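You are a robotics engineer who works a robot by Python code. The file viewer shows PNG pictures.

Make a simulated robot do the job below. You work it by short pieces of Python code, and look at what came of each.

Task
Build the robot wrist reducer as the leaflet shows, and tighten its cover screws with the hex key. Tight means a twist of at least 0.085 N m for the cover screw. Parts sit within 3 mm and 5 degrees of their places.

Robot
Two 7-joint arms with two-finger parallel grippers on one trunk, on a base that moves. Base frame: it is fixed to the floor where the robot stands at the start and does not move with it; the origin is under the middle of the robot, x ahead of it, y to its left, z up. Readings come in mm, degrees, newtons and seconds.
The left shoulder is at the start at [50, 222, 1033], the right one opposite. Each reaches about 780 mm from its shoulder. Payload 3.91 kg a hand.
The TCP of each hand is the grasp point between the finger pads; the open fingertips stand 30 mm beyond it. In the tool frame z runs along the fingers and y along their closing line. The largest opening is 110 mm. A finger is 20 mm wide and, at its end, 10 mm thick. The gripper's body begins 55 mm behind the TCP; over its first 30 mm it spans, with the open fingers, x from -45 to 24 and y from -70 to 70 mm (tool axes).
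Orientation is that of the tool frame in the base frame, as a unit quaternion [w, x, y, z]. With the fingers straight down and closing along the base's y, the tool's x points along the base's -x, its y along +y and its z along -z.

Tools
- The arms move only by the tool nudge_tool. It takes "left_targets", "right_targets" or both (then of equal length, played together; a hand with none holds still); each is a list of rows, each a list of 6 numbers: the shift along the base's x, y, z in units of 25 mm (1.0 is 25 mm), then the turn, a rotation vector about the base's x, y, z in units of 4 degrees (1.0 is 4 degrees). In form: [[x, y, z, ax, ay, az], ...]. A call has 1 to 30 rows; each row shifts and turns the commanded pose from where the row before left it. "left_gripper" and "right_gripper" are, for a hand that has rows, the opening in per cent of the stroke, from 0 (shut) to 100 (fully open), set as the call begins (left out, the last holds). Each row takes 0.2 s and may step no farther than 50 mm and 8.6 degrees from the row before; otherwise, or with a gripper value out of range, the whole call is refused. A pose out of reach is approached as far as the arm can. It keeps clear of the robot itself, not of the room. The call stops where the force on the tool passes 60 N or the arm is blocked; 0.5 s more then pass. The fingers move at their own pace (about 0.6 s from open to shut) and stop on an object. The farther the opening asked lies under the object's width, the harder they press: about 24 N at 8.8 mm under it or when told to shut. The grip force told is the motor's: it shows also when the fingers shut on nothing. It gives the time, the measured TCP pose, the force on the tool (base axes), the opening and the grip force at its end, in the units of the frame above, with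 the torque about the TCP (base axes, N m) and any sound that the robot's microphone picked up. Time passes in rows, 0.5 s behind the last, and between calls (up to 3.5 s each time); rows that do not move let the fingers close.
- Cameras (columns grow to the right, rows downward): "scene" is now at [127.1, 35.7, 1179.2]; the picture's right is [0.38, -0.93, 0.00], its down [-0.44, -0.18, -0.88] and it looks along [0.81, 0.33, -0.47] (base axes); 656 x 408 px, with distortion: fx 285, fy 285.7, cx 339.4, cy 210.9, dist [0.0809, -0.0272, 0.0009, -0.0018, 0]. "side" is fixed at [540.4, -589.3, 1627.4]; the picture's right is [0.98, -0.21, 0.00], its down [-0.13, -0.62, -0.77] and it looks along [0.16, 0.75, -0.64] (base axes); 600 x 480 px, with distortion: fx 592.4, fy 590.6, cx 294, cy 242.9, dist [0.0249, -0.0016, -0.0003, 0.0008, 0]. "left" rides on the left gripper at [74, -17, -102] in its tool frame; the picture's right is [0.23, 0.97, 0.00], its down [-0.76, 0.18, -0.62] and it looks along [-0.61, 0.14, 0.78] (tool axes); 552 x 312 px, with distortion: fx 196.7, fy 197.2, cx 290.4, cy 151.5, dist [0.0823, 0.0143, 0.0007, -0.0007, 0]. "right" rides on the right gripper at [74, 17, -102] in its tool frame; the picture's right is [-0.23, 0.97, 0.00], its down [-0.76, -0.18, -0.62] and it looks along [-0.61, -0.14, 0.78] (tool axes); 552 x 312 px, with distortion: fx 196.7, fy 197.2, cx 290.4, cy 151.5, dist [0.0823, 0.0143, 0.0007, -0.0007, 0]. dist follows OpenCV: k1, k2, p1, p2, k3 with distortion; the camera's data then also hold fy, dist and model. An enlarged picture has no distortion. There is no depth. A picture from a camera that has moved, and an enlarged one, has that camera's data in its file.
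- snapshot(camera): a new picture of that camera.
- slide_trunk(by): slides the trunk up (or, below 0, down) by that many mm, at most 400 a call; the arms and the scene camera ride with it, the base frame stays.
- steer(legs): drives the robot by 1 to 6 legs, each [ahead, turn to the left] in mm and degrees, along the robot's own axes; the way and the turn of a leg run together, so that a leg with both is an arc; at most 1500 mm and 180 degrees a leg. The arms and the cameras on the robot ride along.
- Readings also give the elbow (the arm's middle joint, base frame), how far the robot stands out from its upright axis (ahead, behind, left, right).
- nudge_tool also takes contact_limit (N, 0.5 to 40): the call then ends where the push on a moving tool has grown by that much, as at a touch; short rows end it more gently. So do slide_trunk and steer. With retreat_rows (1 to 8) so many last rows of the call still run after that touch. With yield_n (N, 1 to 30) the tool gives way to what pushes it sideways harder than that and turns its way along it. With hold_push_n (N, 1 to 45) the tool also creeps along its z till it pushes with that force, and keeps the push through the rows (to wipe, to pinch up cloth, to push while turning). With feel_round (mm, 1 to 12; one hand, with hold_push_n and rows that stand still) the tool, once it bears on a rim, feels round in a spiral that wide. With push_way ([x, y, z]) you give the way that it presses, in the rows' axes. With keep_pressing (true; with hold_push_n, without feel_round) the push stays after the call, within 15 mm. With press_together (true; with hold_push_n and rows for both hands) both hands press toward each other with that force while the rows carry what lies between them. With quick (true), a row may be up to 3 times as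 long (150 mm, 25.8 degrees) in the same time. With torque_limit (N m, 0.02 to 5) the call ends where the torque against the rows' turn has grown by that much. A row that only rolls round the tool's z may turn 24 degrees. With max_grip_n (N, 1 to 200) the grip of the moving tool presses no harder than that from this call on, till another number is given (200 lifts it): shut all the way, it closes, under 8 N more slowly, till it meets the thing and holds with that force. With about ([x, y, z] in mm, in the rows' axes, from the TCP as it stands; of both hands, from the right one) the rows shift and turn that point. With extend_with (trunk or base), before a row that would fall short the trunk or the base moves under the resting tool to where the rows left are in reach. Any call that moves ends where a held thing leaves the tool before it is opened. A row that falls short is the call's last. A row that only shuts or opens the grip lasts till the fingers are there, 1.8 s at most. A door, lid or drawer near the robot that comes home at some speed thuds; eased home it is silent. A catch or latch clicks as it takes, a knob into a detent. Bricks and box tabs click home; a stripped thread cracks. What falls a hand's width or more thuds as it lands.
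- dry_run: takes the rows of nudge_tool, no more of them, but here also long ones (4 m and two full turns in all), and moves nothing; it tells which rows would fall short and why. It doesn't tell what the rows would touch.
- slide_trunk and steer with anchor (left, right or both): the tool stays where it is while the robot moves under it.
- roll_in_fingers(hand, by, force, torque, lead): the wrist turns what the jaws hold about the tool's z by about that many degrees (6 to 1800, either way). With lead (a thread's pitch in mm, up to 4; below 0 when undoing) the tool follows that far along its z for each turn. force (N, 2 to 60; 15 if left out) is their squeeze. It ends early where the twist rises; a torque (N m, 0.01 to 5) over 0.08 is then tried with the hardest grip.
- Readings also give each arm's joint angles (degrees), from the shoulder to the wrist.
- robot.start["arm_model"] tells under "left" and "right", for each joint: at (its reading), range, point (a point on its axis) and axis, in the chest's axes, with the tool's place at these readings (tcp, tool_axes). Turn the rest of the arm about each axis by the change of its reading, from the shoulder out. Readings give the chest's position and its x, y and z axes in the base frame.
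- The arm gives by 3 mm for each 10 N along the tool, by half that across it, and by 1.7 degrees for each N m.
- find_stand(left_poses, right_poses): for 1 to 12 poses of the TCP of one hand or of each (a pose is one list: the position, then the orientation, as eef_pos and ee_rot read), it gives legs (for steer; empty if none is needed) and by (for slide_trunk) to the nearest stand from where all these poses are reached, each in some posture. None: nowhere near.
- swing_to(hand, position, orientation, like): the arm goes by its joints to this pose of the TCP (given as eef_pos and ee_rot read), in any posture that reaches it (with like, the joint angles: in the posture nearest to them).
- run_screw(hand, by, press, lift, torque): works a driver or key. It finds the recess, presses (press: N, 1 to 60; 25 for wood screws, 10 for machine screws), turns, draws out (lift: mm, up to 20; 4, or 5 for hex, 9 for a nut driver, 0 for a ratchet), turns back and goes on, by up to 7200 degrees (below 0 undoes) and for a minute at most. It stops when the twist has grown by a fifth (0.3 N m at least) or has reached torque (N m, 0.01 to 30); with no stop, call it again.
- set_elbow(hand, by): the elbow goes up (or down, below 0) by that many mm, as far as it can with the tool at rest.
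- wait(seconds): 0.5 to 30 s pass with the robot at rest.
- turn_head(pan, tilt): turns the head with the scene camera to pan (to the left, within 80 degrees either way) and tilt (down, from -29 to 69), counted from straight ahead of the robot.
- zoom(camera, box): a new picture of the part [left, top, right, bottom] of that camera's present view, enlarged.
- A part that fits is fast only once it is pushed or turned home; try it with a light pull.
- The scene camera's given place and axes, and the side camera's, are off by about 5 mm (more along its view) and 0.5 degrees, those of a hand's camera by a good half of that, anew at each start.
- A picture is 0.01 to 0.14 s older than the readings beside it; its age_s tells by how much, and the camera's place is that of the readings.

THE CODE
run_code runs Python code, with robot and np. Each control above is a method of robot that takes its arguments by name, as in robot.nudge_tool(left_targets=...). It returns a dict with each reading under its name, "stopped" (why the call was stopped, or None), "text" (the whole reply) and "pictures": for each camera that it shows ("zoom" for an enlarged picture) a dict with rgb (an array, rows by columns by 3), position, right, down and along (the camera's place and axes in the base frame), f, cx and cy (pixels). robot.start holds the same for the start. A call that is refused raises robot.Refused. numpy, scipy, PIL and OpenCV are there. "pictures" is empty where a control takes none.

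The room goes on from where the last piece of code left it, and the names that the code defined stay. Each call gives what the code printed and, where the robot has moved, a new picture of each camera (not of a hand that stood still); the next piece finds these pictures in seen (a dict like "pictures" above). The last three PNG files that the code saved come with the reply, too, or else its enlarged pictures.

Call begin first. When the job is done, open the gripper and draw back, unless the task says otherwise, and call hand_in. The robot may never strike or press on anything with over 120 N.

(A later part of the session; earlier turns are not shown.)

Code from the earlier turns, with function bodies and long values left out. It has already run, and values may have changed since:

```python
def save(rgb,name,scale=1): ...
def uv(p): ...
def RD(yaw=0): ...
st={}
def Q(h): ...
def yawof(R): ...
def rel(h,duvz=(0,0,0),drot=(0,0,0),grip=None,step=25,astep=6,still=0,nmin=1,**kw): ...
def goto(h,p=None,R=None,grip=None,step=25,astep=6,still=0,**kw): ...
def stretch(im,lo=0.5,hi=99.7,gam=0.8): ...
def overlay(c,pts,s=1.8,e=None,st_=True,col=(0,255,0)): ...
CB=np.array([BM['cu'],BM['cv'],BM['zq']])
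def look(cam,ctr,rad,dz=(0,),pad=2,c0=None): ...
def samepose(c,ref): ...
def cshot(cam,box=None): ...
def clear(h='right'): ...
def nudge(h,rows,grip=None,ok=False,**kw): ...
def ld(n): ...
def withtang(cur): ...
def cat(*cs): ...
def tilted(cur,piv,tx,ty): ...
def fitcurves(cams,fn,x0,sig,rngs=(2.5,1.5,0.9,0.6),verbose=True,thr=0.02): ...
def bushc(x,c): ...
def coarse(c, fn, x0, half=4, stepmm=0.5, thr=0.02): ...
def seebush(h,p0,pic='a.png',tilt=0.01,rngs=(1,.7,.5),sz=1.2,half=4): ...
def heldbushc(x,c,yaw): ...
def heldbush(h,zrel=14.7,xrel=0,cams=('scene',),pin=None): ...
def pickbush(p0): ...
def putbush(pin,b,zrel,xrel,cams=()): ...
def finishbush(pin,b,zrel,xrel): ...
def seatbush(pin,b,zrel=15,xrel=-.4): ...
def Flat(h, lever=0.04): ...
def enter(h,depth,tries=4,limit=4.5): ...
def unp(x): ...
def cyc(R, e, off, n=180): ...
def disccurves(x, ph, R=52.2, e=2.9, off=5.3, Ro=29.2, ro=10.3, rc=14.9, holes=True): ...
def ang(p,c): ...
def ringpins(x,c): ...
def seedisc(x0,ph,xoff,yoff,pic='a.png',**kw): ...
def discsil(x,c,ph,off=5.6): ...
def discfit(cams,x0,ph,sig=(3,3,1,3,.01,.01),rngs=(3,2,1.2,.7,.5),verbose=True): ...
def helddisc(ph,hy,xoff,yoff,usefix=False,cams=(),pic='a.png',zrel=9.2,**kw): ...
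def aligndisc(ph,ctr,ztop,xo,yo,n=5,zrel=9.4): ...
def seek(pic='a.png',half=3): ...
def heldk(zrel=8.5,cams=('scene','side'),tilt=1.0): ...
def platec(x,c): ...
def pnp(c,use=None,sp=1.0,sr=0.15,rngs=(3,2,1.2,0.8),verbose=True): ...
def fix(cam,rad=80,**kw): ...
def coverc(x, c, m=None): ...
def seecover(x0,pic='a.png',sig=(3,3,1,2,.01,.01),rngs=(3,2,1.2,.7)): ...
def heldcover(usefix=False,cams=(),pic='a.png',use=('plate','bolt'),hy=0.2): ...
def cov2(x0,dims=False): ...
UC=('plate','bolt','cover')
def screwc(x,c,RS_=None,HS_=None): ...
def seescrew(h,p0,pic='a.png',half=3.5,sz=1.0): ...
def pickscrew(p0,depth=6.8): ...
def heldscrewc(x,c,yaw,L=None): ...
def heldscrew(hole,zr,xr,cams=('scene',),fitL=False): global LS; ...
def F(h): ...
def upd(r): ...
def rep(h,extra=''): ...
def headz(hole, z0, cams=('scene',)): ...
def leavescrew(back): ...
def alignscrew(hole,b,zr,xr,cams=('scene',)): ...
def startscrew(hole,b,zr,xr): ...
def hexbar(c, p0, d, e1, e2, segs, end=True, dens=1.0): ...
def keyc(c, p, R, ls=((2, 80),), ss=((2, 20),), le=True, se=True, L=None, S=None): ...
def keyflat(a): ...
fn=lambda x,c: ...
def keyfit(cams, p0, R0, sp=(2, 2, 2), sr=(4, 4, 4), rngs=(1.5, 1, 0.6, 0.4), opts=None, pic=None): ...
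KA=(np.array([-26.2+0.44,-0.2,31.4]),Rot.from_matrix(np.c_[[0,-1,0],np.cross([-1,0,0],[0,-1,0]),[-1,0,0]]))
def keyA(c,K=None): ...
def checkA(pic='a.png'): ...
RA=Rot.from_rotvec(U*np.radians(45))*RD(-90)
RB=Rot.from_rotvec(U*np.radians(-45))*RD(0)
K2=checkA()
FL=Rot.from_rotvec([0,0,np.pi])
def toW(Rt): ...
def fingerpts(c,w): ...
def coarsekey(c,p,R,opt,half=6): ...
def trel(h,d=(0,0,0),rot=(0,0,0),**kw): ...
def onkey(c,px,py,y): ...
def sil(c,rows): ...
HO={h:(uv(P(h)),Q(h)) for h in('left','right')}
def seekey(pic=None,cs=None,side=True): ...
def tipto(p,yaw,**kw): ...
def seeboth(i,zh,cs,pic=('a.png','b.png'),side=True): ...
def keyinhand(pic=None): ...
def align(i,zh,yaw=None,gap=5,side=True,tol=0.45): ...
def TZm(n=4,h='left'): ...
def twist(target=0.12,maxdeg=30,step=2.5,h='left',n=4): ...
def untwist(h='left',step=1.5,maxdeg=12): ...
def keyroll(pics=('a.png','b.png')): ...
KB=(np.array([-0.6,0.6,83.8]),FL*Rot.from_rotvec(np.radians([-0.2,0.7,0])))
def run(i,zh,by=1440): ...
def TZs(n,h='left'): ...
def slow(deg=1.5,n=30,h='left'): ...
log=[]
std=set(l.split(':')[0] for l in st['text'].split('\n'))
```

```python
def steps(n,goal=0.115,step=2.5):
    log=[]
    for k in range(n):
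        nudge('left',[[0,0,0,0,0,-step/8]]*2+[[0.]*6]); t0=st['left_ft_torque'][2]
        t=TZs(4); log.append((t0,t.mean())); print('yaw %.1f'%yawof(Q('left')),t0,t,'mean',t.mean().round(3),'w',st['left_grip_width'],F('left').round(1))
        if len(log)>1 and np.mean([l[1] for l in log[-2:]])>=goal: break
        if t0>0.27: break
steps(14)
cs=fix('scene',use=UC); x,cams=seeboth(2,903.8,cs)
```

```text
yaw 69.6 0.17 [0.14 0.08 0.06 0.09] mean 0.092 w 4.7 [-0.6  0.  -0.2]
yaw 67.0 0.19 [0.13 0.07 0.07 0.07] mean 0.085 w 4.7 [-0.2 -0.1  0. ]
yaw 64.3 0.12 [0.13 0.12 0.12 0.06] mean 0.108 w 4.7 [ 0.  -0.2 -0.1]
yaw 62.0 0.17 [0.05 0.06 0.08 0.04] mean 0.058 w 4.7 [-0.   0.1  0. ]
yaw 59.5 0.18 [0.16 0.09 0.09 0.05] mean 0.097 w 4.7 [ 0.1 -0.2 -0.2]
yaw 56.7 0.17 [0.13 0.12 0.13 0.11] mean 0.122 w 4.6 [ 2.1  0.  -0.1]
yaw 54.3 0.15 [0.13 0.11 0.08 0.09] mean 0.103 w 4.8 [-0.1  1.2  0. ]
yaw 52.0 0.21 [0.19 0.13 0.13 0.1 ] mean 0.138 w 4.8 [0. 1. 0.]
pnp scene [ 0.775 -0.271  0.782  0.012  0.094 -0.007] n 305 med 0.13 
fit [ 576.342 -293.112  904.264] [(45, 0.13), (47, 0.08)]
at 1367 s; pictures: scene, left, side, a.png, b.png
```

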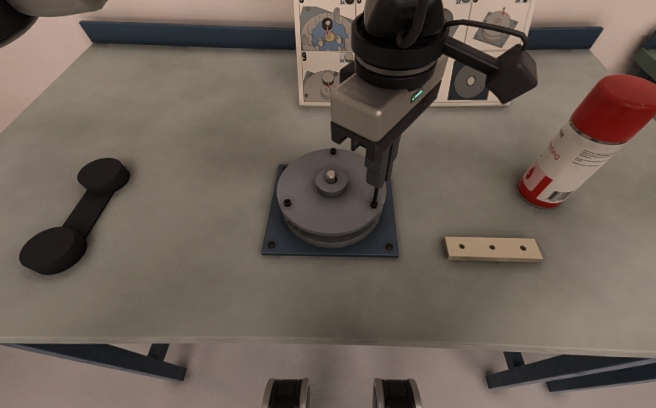

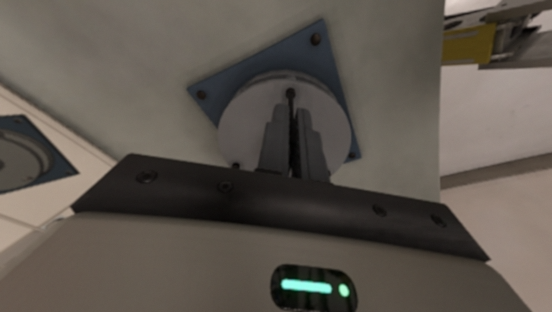

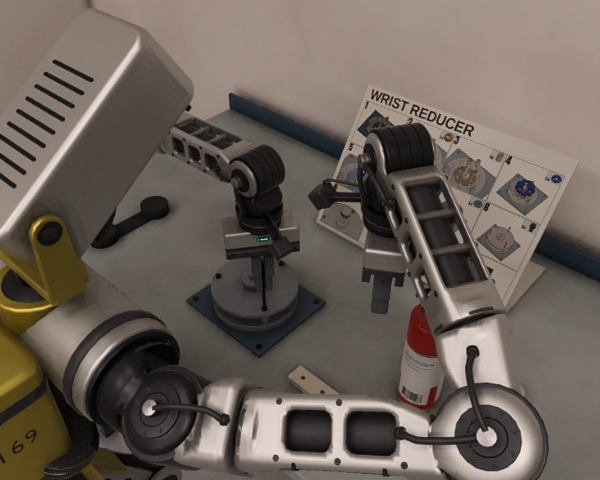

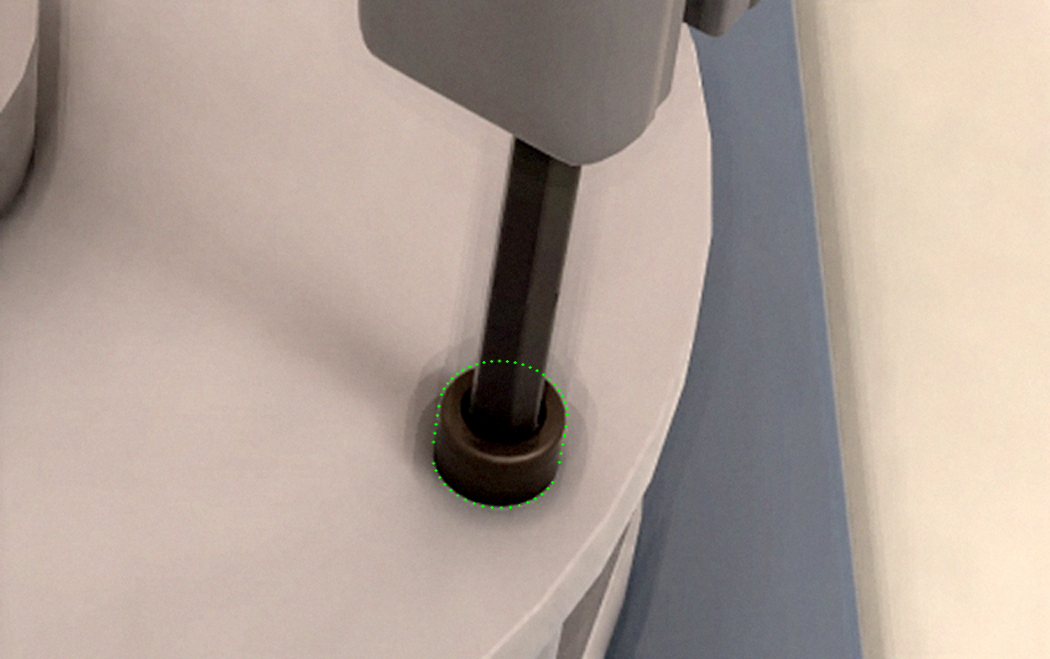

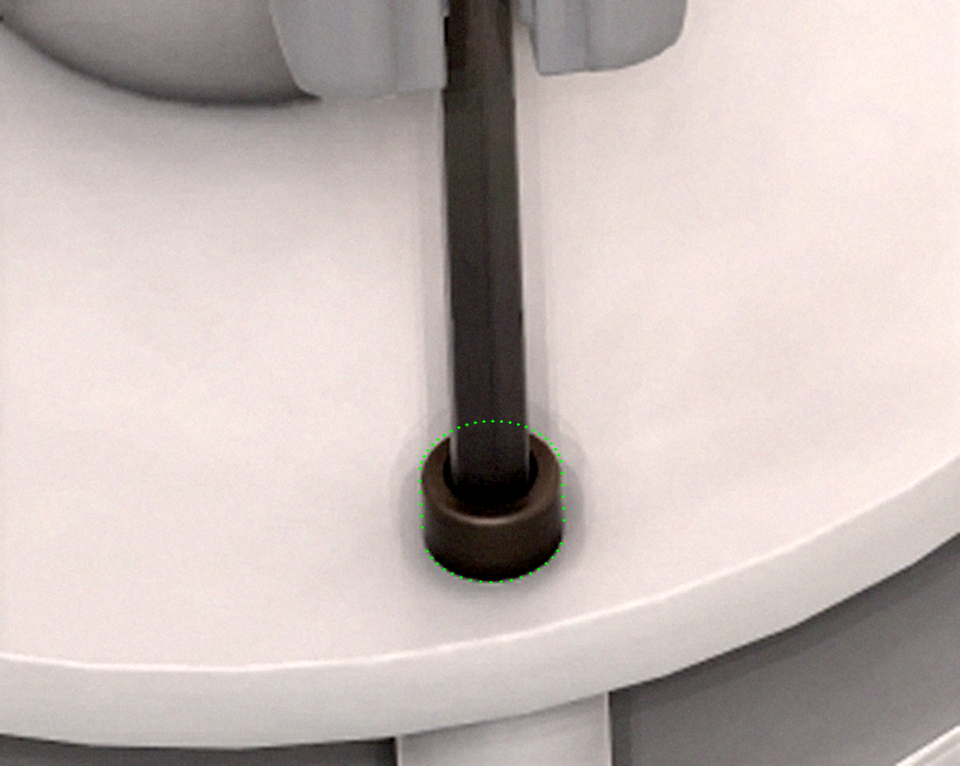

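```python
for k in range(6):
    nudge('left',[[0,0,0,0,0,1.0/8]]*2); t=TZs(5); print('yaw %.1f'%yawof(Q('left')),t,t.mean().round(3))
    if k>=2 and t[1:].mean()<0.015: break
rel('left',(0,0,9),step=1.2,contact_limit=8,still=2); rep('left')
rel('left',(0,0,45),step=12,still=1); rep('left')
cs=fix('scene',use=UC)
c=samepose(look('scene',np.r_[CB[:2],900],85,(0,10)),cs); save(stretch(c['rgb']),'a.png',1.6)
for i in range(3): seeboth(i,903.8,cs,pic=())
```

```text
yaw 52.8 [0.11 0.07 0.1  0.06 0.06] 0.08
yaw 53.7 [ 0.    0.01 -0.01  0.02  0.05] 0.014
yaw 54.8 [0.02 0.05 0.04 0.   0.  ] 0.022
yaw 55.8 [0.01 0.03 0.02 0.03 0.01] 0.02
yaw 56.8 [ 0.04  0.02  0.02 -0.03  0.03] 0.016
L uvz [ 576.89  -292.383  992.7  ] yaw 56.8 tilt [-0.621 -1.049] F [-0.09   0.114 -0.21 ] T [-0.036  0.001  0.01 ] w 4.6 g 24.2 stop  
L uvz [ 576.088 -292.299 1037.5  ] yaw 56.8 tilt [-0.621 -1.049] F [-0.873 -0.358 -0.9  ] T [-0.012 -0.016  0.01 ] w 4.6 g 24.1 stop  
pnp scene [ 0.856 -0.101  1.004 -0.009  0.103 -0.003] n 312 med 0.14 
fit [ 678.651 -236.915  904.02 ] [(52, 0.11), (52, 0.09)]
fit [ 579.007 -176.327  904.024] [(52, 0.1), (52, 0.1)]
fit [ 576.373 -293.052  904.038] [(52, 0.12), (52, 0.12)]
at 1386 s; pictures: scene, left, side, a.png
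```

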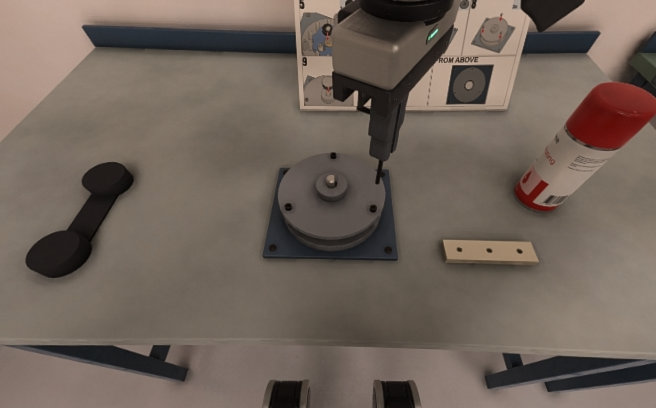

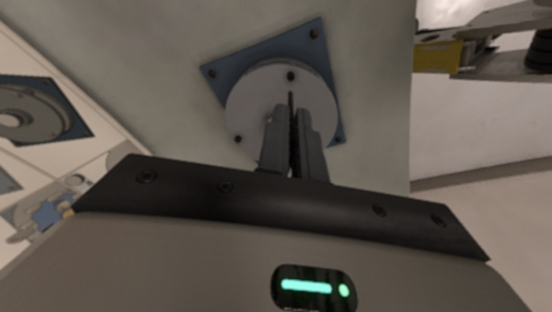

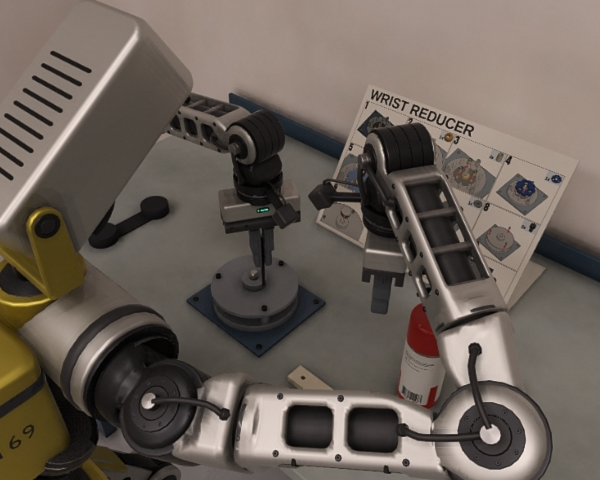

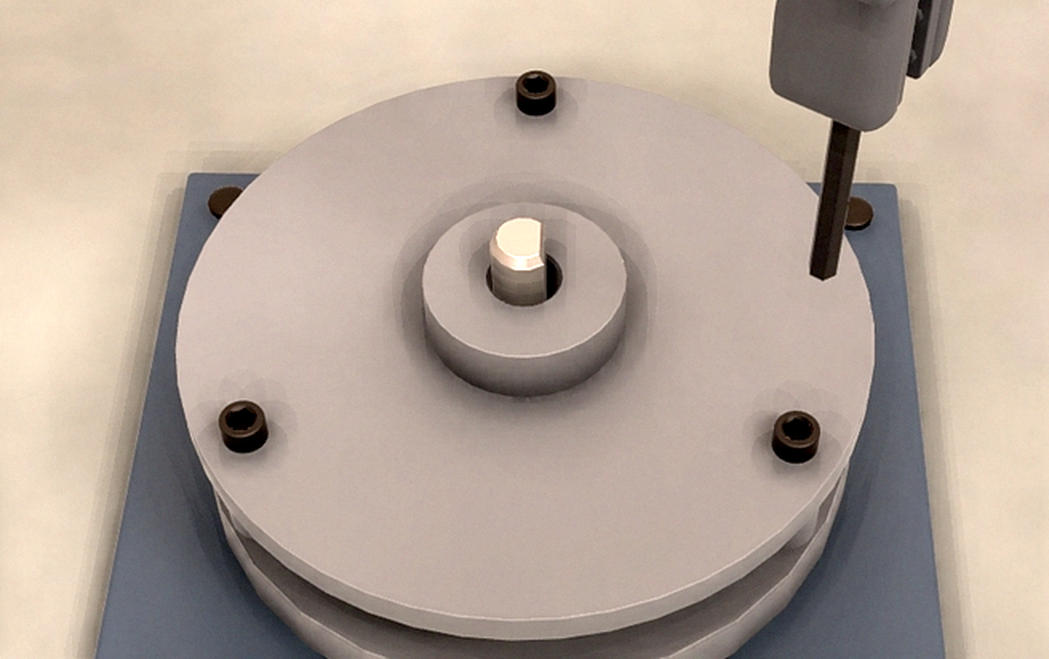

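```python
goto('left',(600,-70,1035),RD(150),step=20); goto('left',(600,-20,1000),RD(179),step=20)
goto('left',HO['left'][0],HO['left'][1],step=12,astep=4,still=1); rep('left'); print(st['left_joint angles'])
goto('right',(560,-440,1095),RD(-70),step=25)
goto('right',(590,-220,1050),RD(-90),step=25); print(clear())
pre=HO['right'][0]-uv(HO['right'][1].apply([0,0,25]))
goto('right',pre+[0,-25,25],HO['right'][1],step=15,astep=4,still=1); rep('right'); print(clear())
```

```text
L uvz [601.181  -6.667 953.6  ] yaw -178.4 tilt [  0.474 -40.691] F [ 0.315  0.266 -0.7  ] T [ 0.002 -0.014  0.01 ] w 4.6 g 23.7 stop  
[85.8, 80.8, -90.2, 111.8, -50.5, 65.1, 22.0]
axis-to-can [220, 222] elbow [ 546. -506. 1238.] j [115.1, 9.5, -93.4, 95.6, -65.3, 88.8, -5.0] chest z 1113
R uvz [ 600.132 -106.149  980.1  ] yaw -89.7 tilt [ 0.317 41.006] F [-0.931 -0.439 -0.4  ] T [-0.006 -0.008  0.   ] w 17.8 g 0.1 stop  
axis-to-can [104, 104] elbow [ 567. -530. 1122.] j [92.1, 14.3, -92.2, 102.4, -86.7, 42.3, -2.8] chest z 1112
at 1401 s; pictures: scene, right, left, side
```

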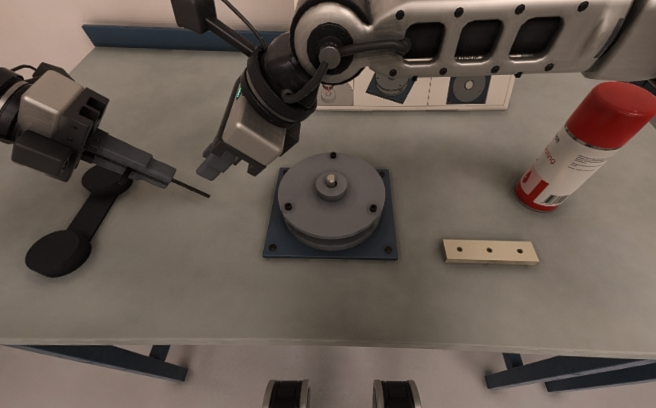

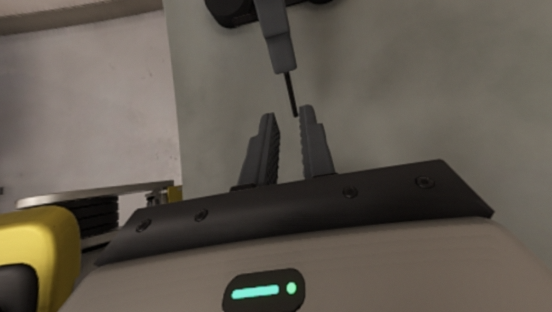

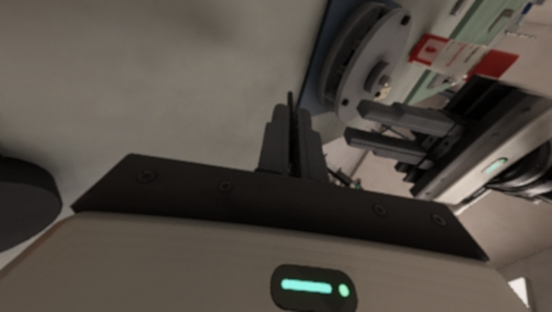

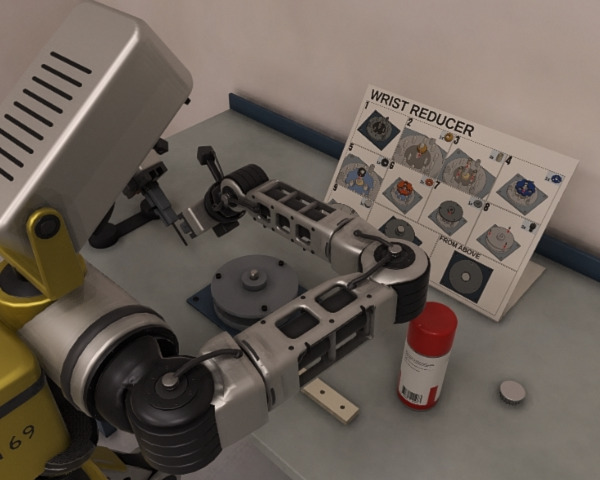

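```python
upd(robot.set_elbow(hand='right',by=30)); print(clear())
goto('right',HO['right'][0]-uv(HO['right'][1].apply([0,0,10])),HO['right'][1],step=8,contact_limit=4,still=1); rep('right'); print(clear())
goto('right',HO['right'][0]+[0.5,0,0],HO['right'][1],step=3,contact_limit=4,still=2); rep('right'); print(clear())
cA=cshot('right',[180,0,340,130]); p,R=keyA(cA,K2); save(overlay(cA,keyc(cA,p,R)[0],1.6),'b.png')
cB=cshot('left',[255,70,325,130]); save(stretch(cB['rgb']),'a.png',1.6)
cS=look('scene',p-R.apply([-8,0,60]),50,(-30,30)); save(stretch(cS['rgb']),'c.png',1.6)
```

```text
axis-to-can [124, 124] elbow [ 567. -529. 1144.] j [96.4, 13.9, -97.3, 102.5, -83.1, 37.4, -3.4] chest z 1116
R uvz [599.276 -72.04  942.8  ] yaw -89.5 tilt [-0.014 40.604] F [-0.035 -0.221  0.7  ] T [-0.02 -0.01  0.01] w 17.8 g 0.1 stop  
axis-to-can [124, 124] elbow [ 572. -486. 1132.] j [94.2, 6.4, -101.6, 96.2, -86.1, 33.4, -1.6] chest z 1115
R uvz [599.092 -63.041 938.2  ] yaw -90.2 tilt [ 0.525 40.716] F [ 0.099  0.052 -0.23 ] T [-0.008  0.006 -0.01 ] w 17.8 g 0.1 stop  
axis-to-can [126, 126] elbow [ 572. -479. 1130.] j [93.8, 4.6, -102.1, 94.7, -87.3, 32.8, -0.1] chest z 1115
at 1405 s; pictures: scene, right, side, b.png, a.png, c.png
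```

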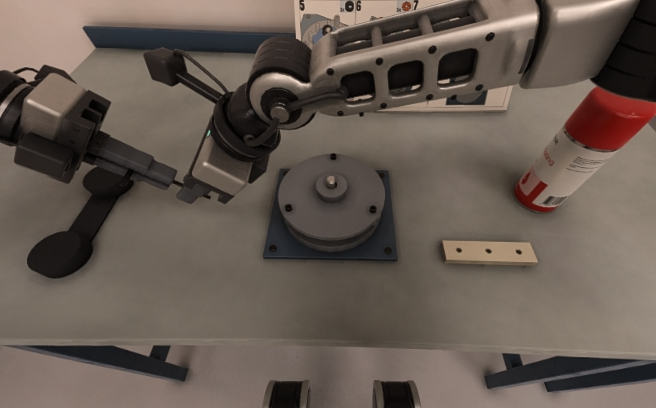

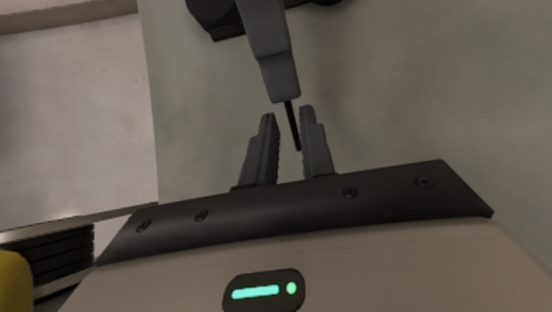

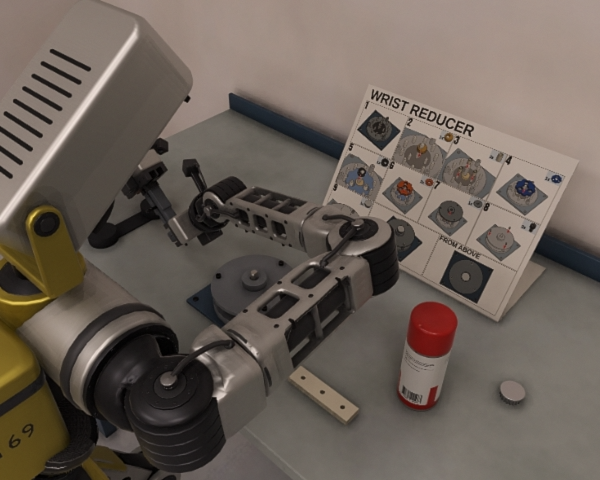

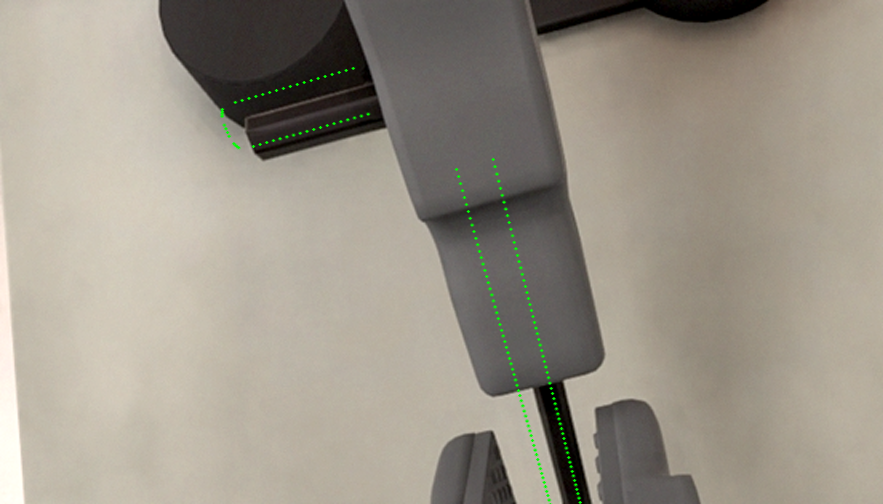

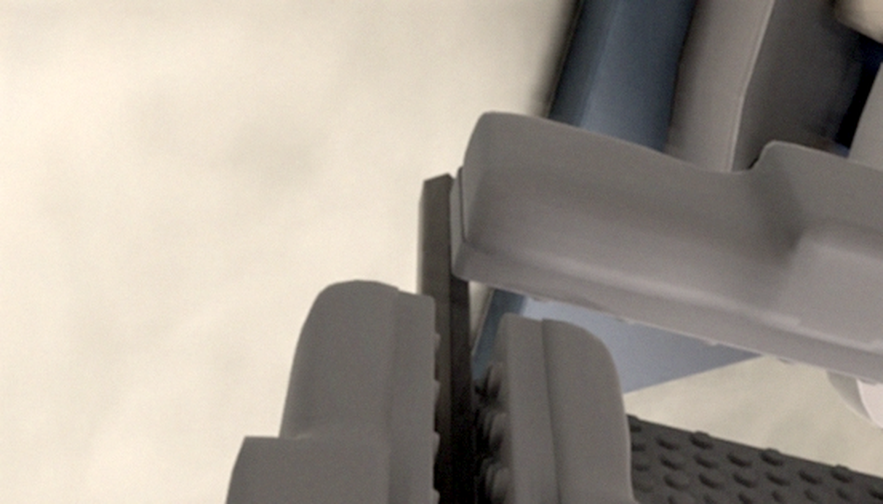

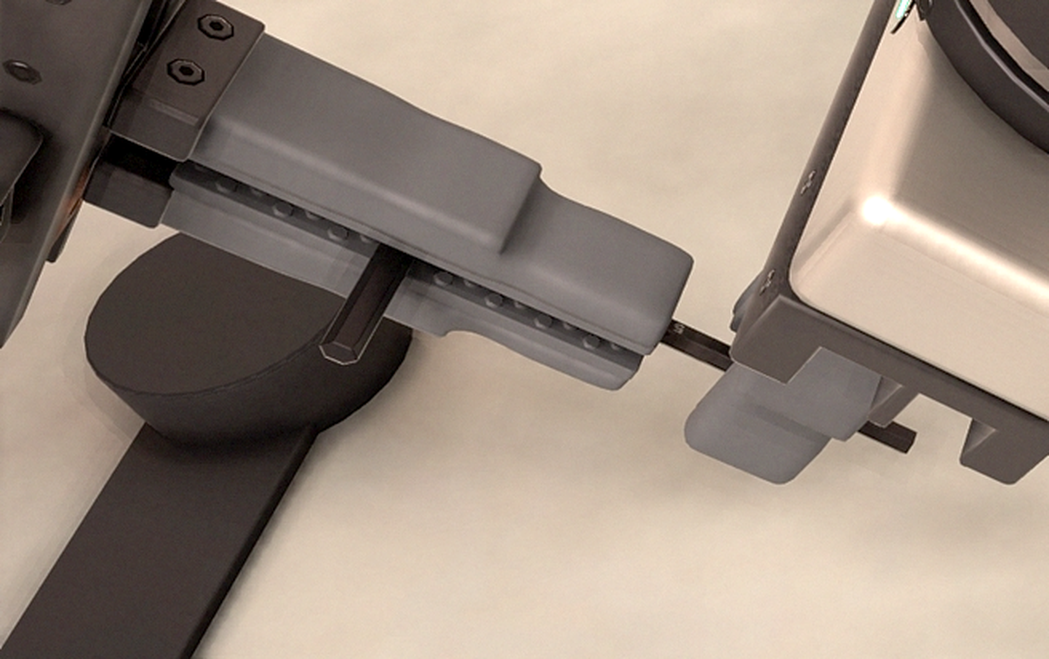

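```python
trel('right',(-0.5,2.2,1.5),grip=9,step=2,contact_limit=4,still=3); rep('right')
cA=cshot('right',[180,0,340,130]); p,R=keyA(cA,K2); save(overlay(cA,keyc(cA,p,R)[0],1.6),'b.png')
cB=cshot('left',[255,70,325,130]); pk,Rk=keyA(cB,KB)
# where the right fingertips would be for the same hold as at the pick
Rt=Rk*K2[1].inv(); fake=dict(cam='right',tR=Rt,tp=pk-Rt.apply(K2[0]))
save(overlay(cB,fingerpts(fake,st['right_grip_width']),1.6),'a.png')
```

```text
R uvz [601.465 -62.653 936.7  ] yaw -90.2 tilt [ 0.525 40.716] F [ 0.166  0.077 -0.58 ] T [-0.004 -0.022  0.01 ] w 9.1 g 0.0 stop
at 1407 s; pictures: scene, right, side, b.png, a.png
```

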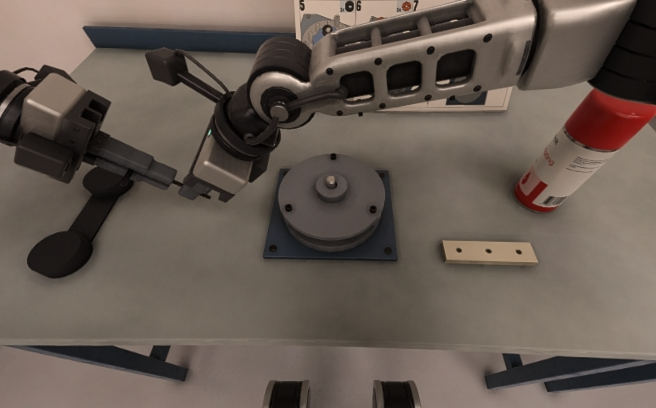

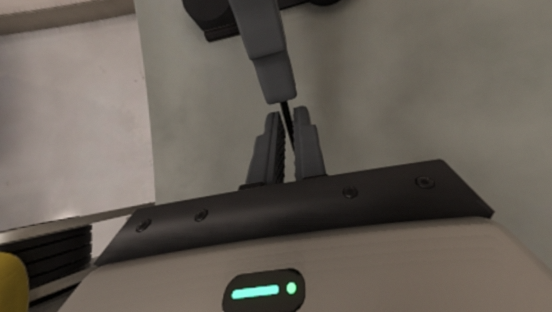

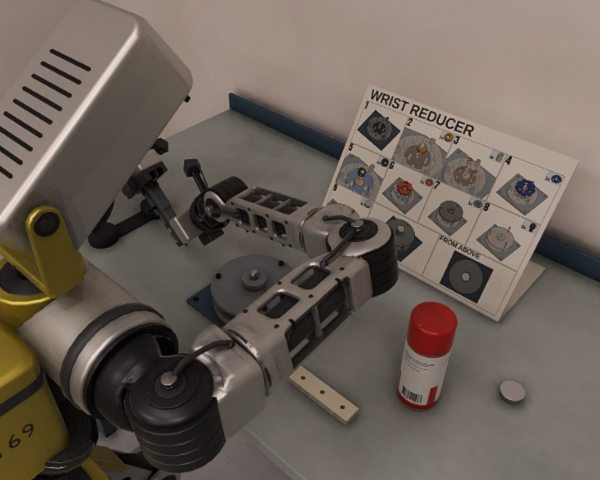

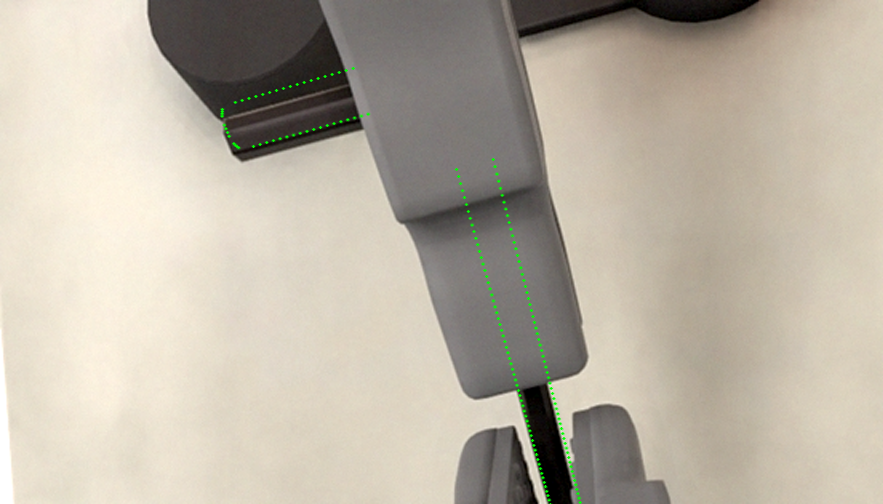

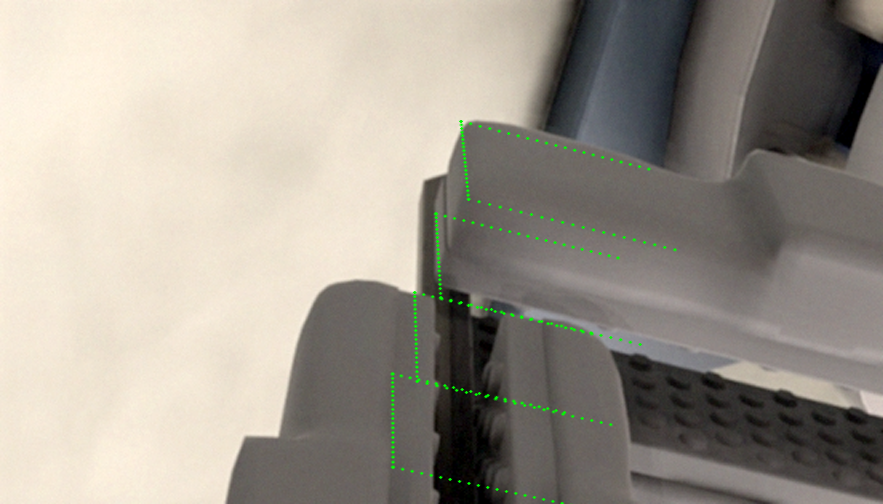

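```python
trel('right',(0,0,0.8),still=2); trel('right',grip=0,still=6); upd(robot.wait(seconds=1)); rep('right'); rep('left')
cB=cshot('left',[255,70,325,130]); pk,Rk=keyA(cB,KB)
Rt=Rk*K2[1].inv(); fake=dict(cam='right',tR=Rt,tp=pk-Rt.apply(K2[0]))
save(overlay(cB,fingerpts(fake,st['right_grip_width']),1.6),'a.png')
cS=look('scene',pk-Rk.apply([-8,0,40]),40,(-30,30)); save(stretch(cS['rgb']),'c.png',1.6)
```

```text
R uvz [601.069 -62.861 935.1  ] yaw -90.3 tilt [ 0.612 40.635] F [-0.112 -0.104  0.11 ] T [ 0.035  0.049 -0.05 ] w 4.3 g 24.3 stop  
L uvz [600.159  -6.548 953.6  ] yaw -178.5 tilt [  0.565 -40.652] F [ 0.073 -0.053 -0.52 ] T [-0.004 -0.022  0.05 ] w 4.6 g 23.8 stop
at 1410 s; pictures: scene, right, side, a.png, c.png
```

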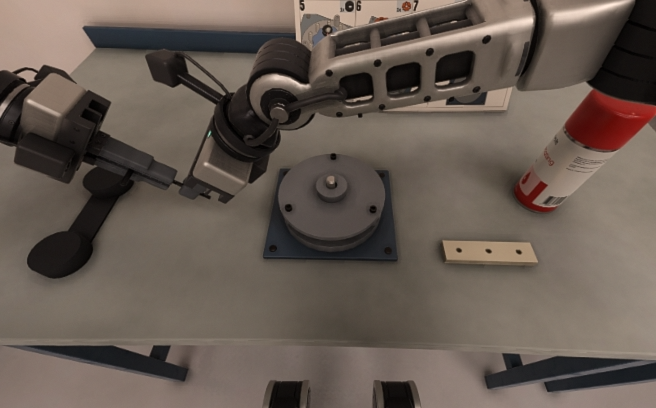

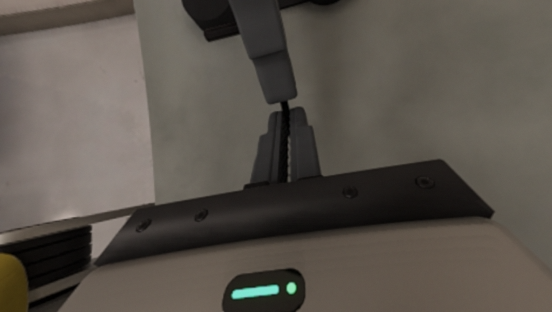

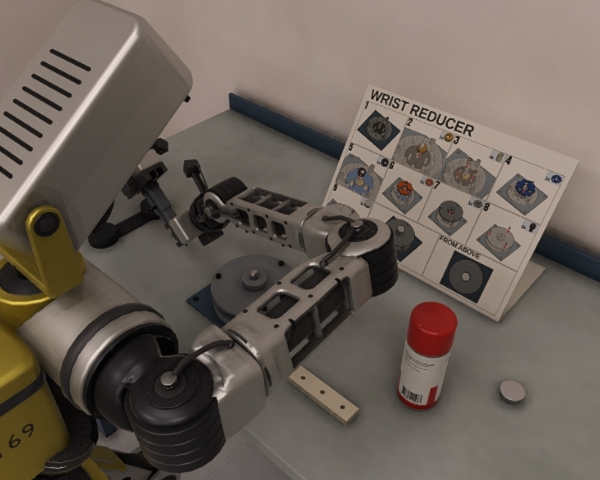

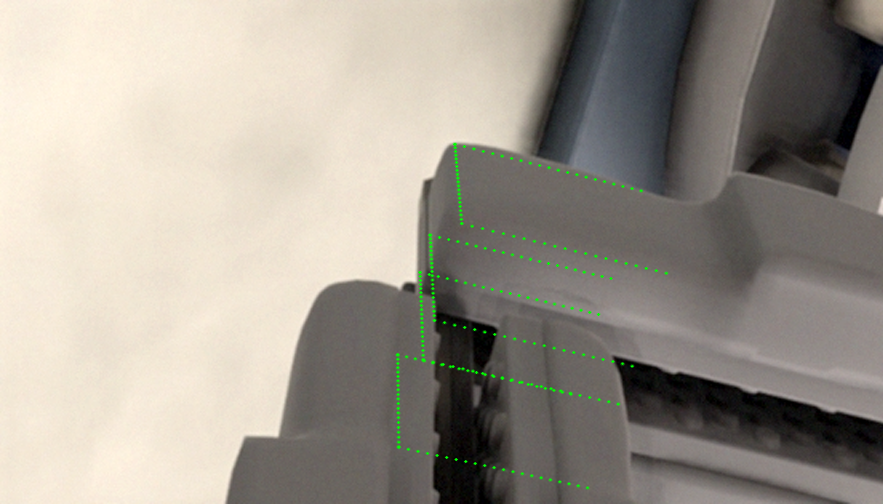

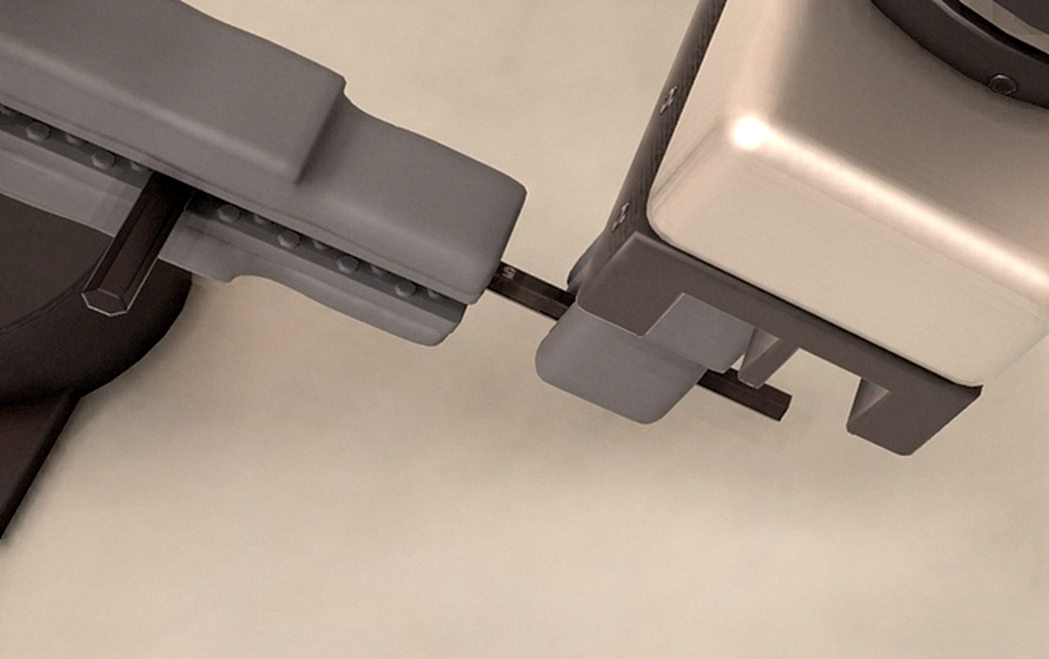

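```python
trel('left',grip=18,still=3); rep('left'); rep('right')
trel('left',(0,0,-70),step=8); goto('left',(600,110,1050),RB*FL,step=20); rep('left')
KA=(KA[0]+[-1.5,0,-0.6],KA[1]); K3=checkA('b.png')
goto('right',(600,-75,990),RA,step=12); print(clear())
goto('right',(785,-295,990),RD(-92),step=15,astep=4); print(clear())
goto('right',(812,-304,925),RD(-96.3),step=10,still=1); rep('right'); print(clear())
K3=checkA('a.png')
```

```text
L uvz [600.159  -6.548 953.6  ] yaw -178.5 tilt [  0.565 -40.652] F [-0.101 -0.124 -0.37 ] T [-0.029  0.045  0.02 ] w 19.6 g 0.0 stop  
R uvz [601.069 -62.861 935.   ] yaw -90.2 tilt [ 0.573 40.65 ] F [ 0.026 -0.117 -0.05 ] T [ 0.014  0.002 -0.04 ] w 4.3 g 23.9 stop  
L uvz [ 599.391  112.341 1048.7  ] yaw -179.7 tilt [  0.09  -40.778] F [-0.396 -0.208  0.6  ] T [0.   0.   0.02] w 19.6 g 0.1 stop  
fit [ 0.055 -0.011  0.181  0.187  0.367 -2.934] [(124, 0.1)]
key in right hand [-27.441  -0.255  30.789] [ 0.187  0.367 -2.934]
axis-to-can [142, 142] elbow [ 573. -496. 1157.] j [97.7, 7.8, -96.5, 96.8, -80.9, 38.6, -2.8] chest z 1115
axis-to-can [169, 169] elbow [ 568. -484. 1181.] j [103.5, 5.5, -103.7, 52.0, -71.7, 89.2, -43.6] chest z 1115
R uvz [ 812.432 -304.756  926.6  ] yaw -96.6 tilt [-0.012 -0.256] F [0.513 0.371 0.   ] T [0.014 0.002 0.03 ] w 4.3 g 24.0 stop  
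axis-to-can [137, 137] elbow [ 574. -466. 1137.] j [95.7, 1.8, -105.9, 41.3, -74.4, 84.2, -45.6] chest z 1116
fit [ 0.035 -0.001  0.076 -0.155  0.387 -2.396] [(124, 0.07)]
key in right hand [-27.336  -0.235  30.799] [-0.155  0.387 -2.396]
at 1423 s; pictures: scene, right, left, side, b.png, a.png
```

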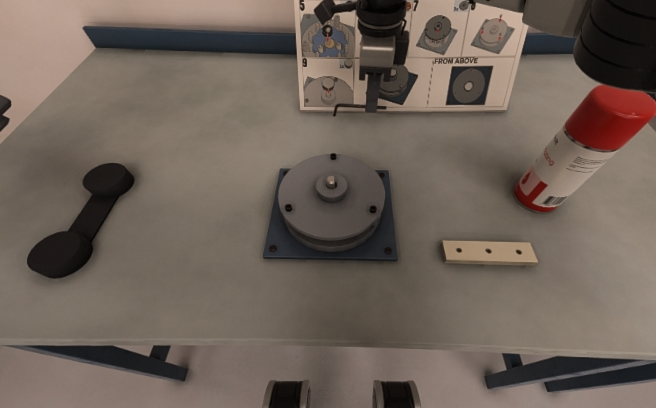

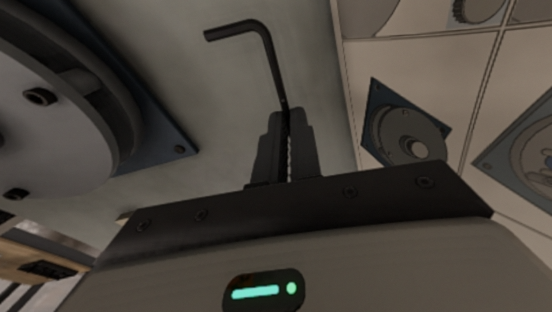

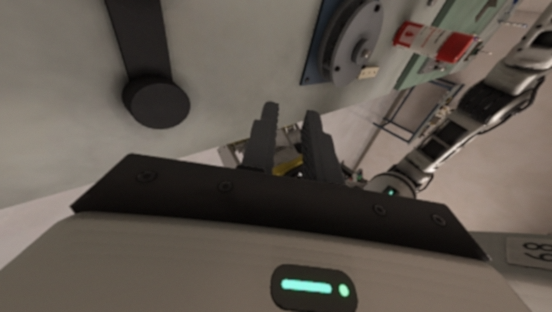

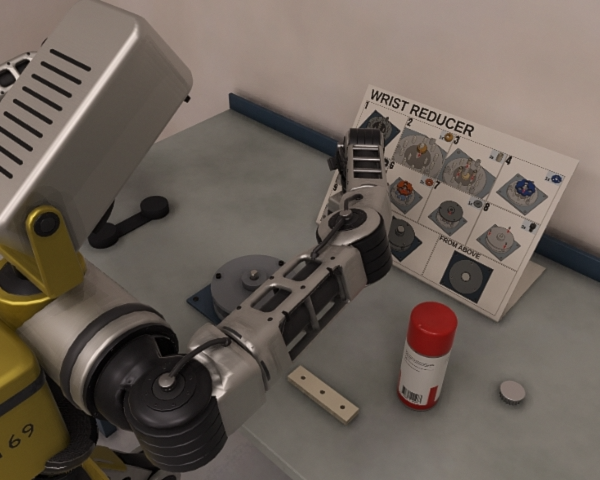

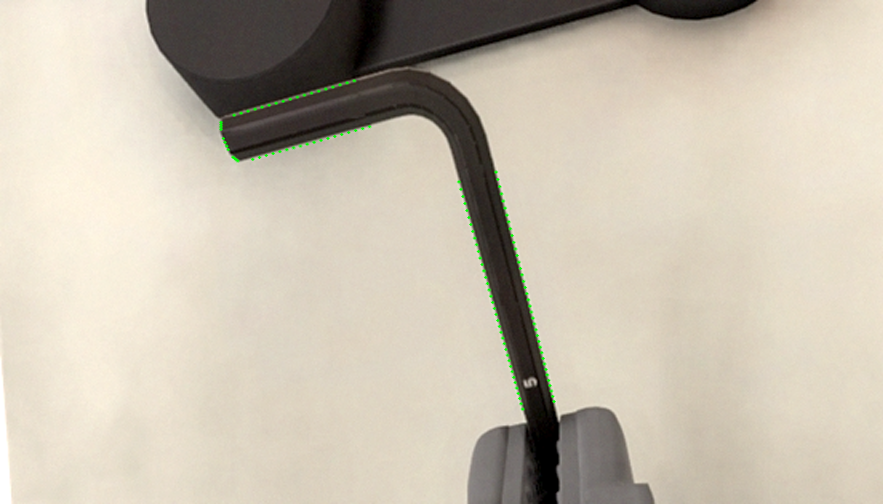

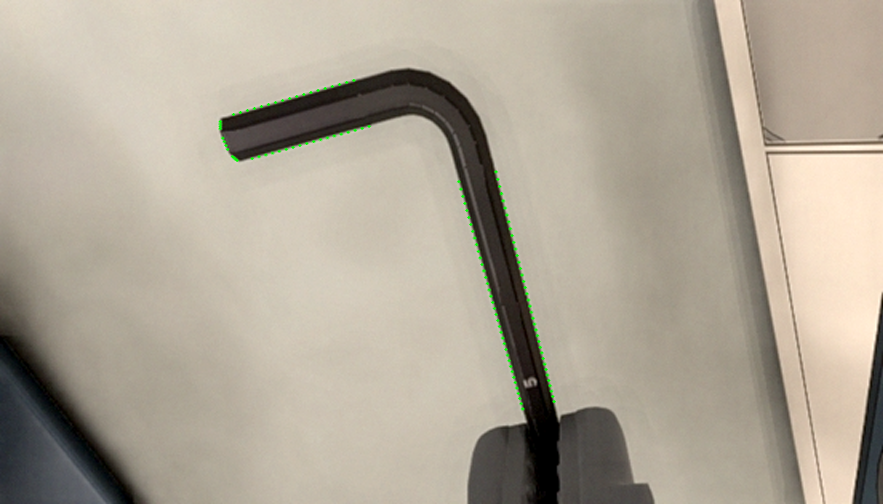

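```python
goto('right',(822,-304.5,886),RD(-96.3),step=5,contact_limit=4,still=1); rep('right'); print(clear())
r=rel('right',(0,0,-9),step=0.5,contact_limit=2,still=2,ok=True); rep('right')
if r['stopped']:
    rel('right',grip=15,still=4); rep('right')
    rel('right',(0,0,25),step=5); goto('right',(760,-320,1020),step=20,still=1); rep('right'); print(clear())
    cs=fix('scene',use=UC); ck=samepose(look('scene',(818,-285,848),55),cs)
    fn=lambda x,c: keyc(c,np.array([x[0],x[1],x[2]]),keyflat(x[3])); x0=[821.8,-333.3,848.4,-96.36]
    x=fitcurves([ck],fn,coarse(ck,fn,x0),[3,3,.1,2],rngs=(1.5,1,.6,.4)); save(overlay(ck,fn(x,ck)[0],1.6),'a.png')
```

```text
R uvz [ 819.999 -305.022  883.   ] yaw -96.0 tilt [-0.141  0.314] F [ 0.254 -0.675 -0.2  ] T [-0.04  -0.021  0.01 ] w 4.3 g 23.3 stop  
axis-to-can [132, 131] elbow [ 570. -448. 1113.] j [90.6, -1.1, -106.5, 34.2, -75.6, 81.2, -49.9] chest z 1115
STOPPED stopped in row 13 (right hand): the force on the tool changed by as much as was asked; the commanded pose now lies on the row's line, as far along as the tool got
R uvz [ 820.958 -303.002  880.5  ] yaw -96.0 tilt [-0.141  0.314] F [ 0.802 -0.084  0.4  ] T [ 0.018  0.024 -0.01 ] w 4.3 g 23.4 stop stopped in row 13 (right hand): the forc 
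R uvz [ 821.047 -304.42   878.9  ] yaw -96.0 tilt [-0.141  0.314] F [0.026 0.019 0.04 ] T [-0.001 -0.036  0.02 ] w 16.7 g 0.1 stop  
R uvz [ 761.421 -317.48  1020.5  ] yaw -96.0 tilt [-0.141  0.314] F [ 0.035  0.221 -0.9  ] T [0.004 0.022 0.02 ] w 16.7 g 0.1 stop  
axis-to-can [180, 179] elbow [ 556. -525. 1199.] j [107.3, 13.3, -101.3, 63.9, -71.5, 90.8, -34.9] chest z 1115
pnp scene [ 0.7   -0.145  1.082 -0.029  0.093 -0.012] n 330 med 0.15 
fit [ 817.753 -333.355  848.383  -96.831] [(212, 0.07)]
at 1432 s; pictures: scene, right, side, a.png
```

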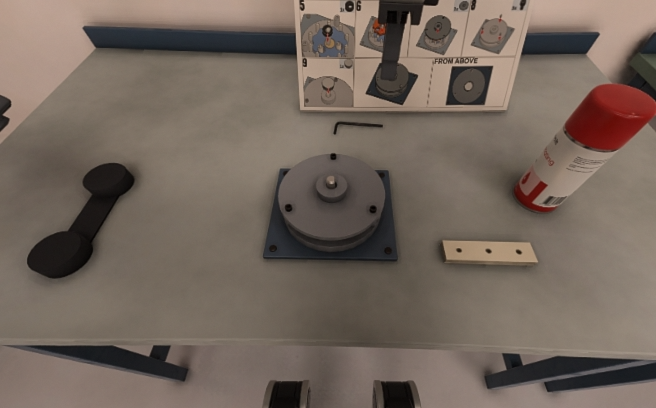

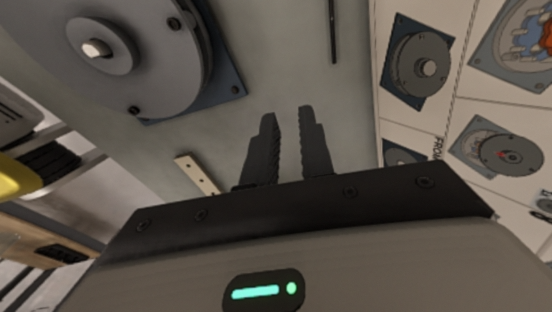

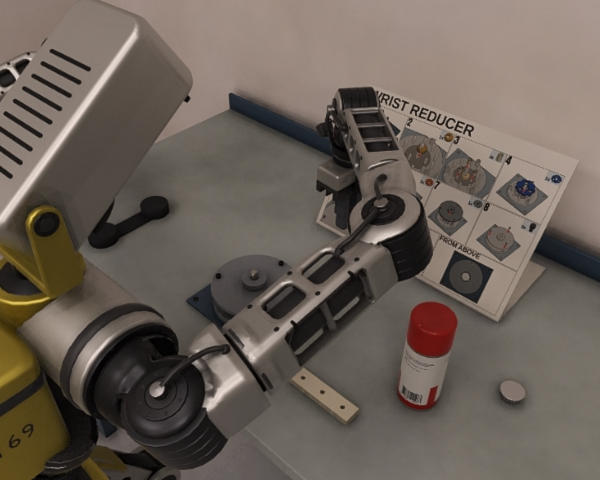

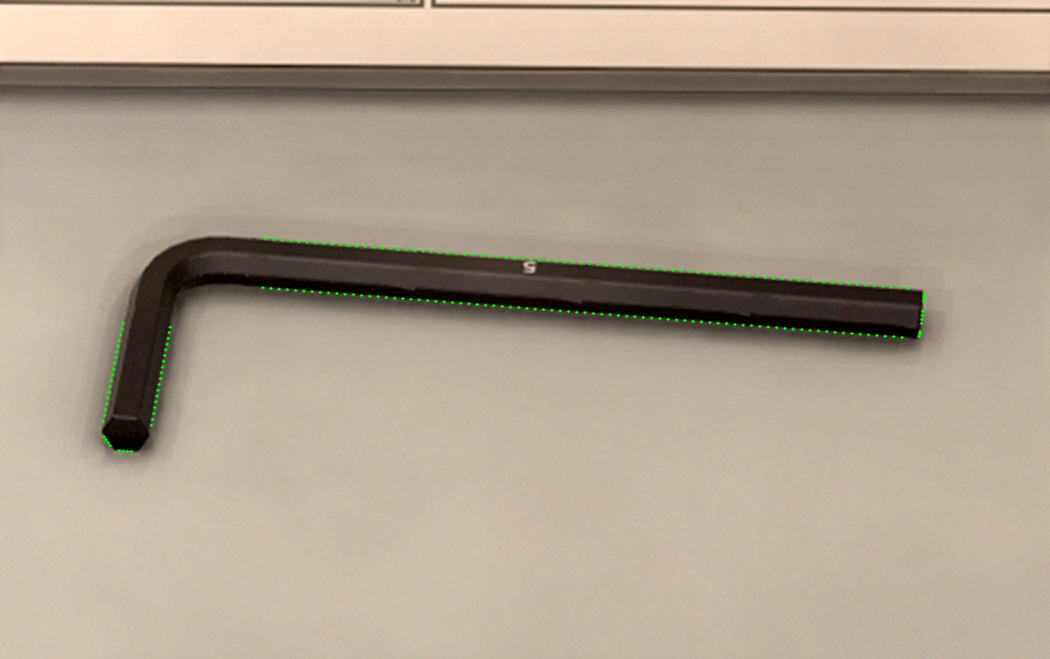

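```python
goto('right',(720,-360,1120),RD(-60),grip=55,step=25); print(clear())
goto('right',(735,-685,1110),RD(10),step=25); rep('right'); print(clear())
goto('right',(735,-680,1040),RD(10),step=15,contact_limit=5,still=1); rep('right'); print(clear())
c=look('right',(730,-673,860),30,(-15,10)); save(stretch(c['rgb']),'a.png',1.6)
c2=cshot('right'); save(stretch(c2['rgb']),'b.png',1.6)
```

```text
axis-to-can [220, 221] elbow [ 529. -570. 1237.] j [115.9, 22.7, -93.4, 72.6, -69.1, 102.9, -68.4] chest z 1115
R uvz [ 733.606 -656.939 1109.9  ] yaw 4.2 tilt [ 0.079 -0.141] F [-0.289  0.454 -0.5  ] T [ 0.024 -0.018  0.   ] w 60.1 g 0.1 stop  
axis-to-can [227, 215] elbow [ 473. -687. 1179.] j [106.9, 49.6, -80.4, 60.5, -91.6, 114.9, -172.7] chest z 1116
R uvz [ 732.081 -657.69  1102.   ] yaw 4.6 tilt [ 0.19  -0.172] F [ 0.033 -0.639  0.9  ] T [-0.002  0.014  0.04 ] w 60.1 g 0.0 stop  
axis-to-can [224, 210] elbow [ 474. -692. 1170.] j [104.2, 50.4, -77.2, 62.1, -93.2, 115.2, -172.6] chest z 1116
at 1438 s; pictures: scene, right, side, a.png, b.png
```

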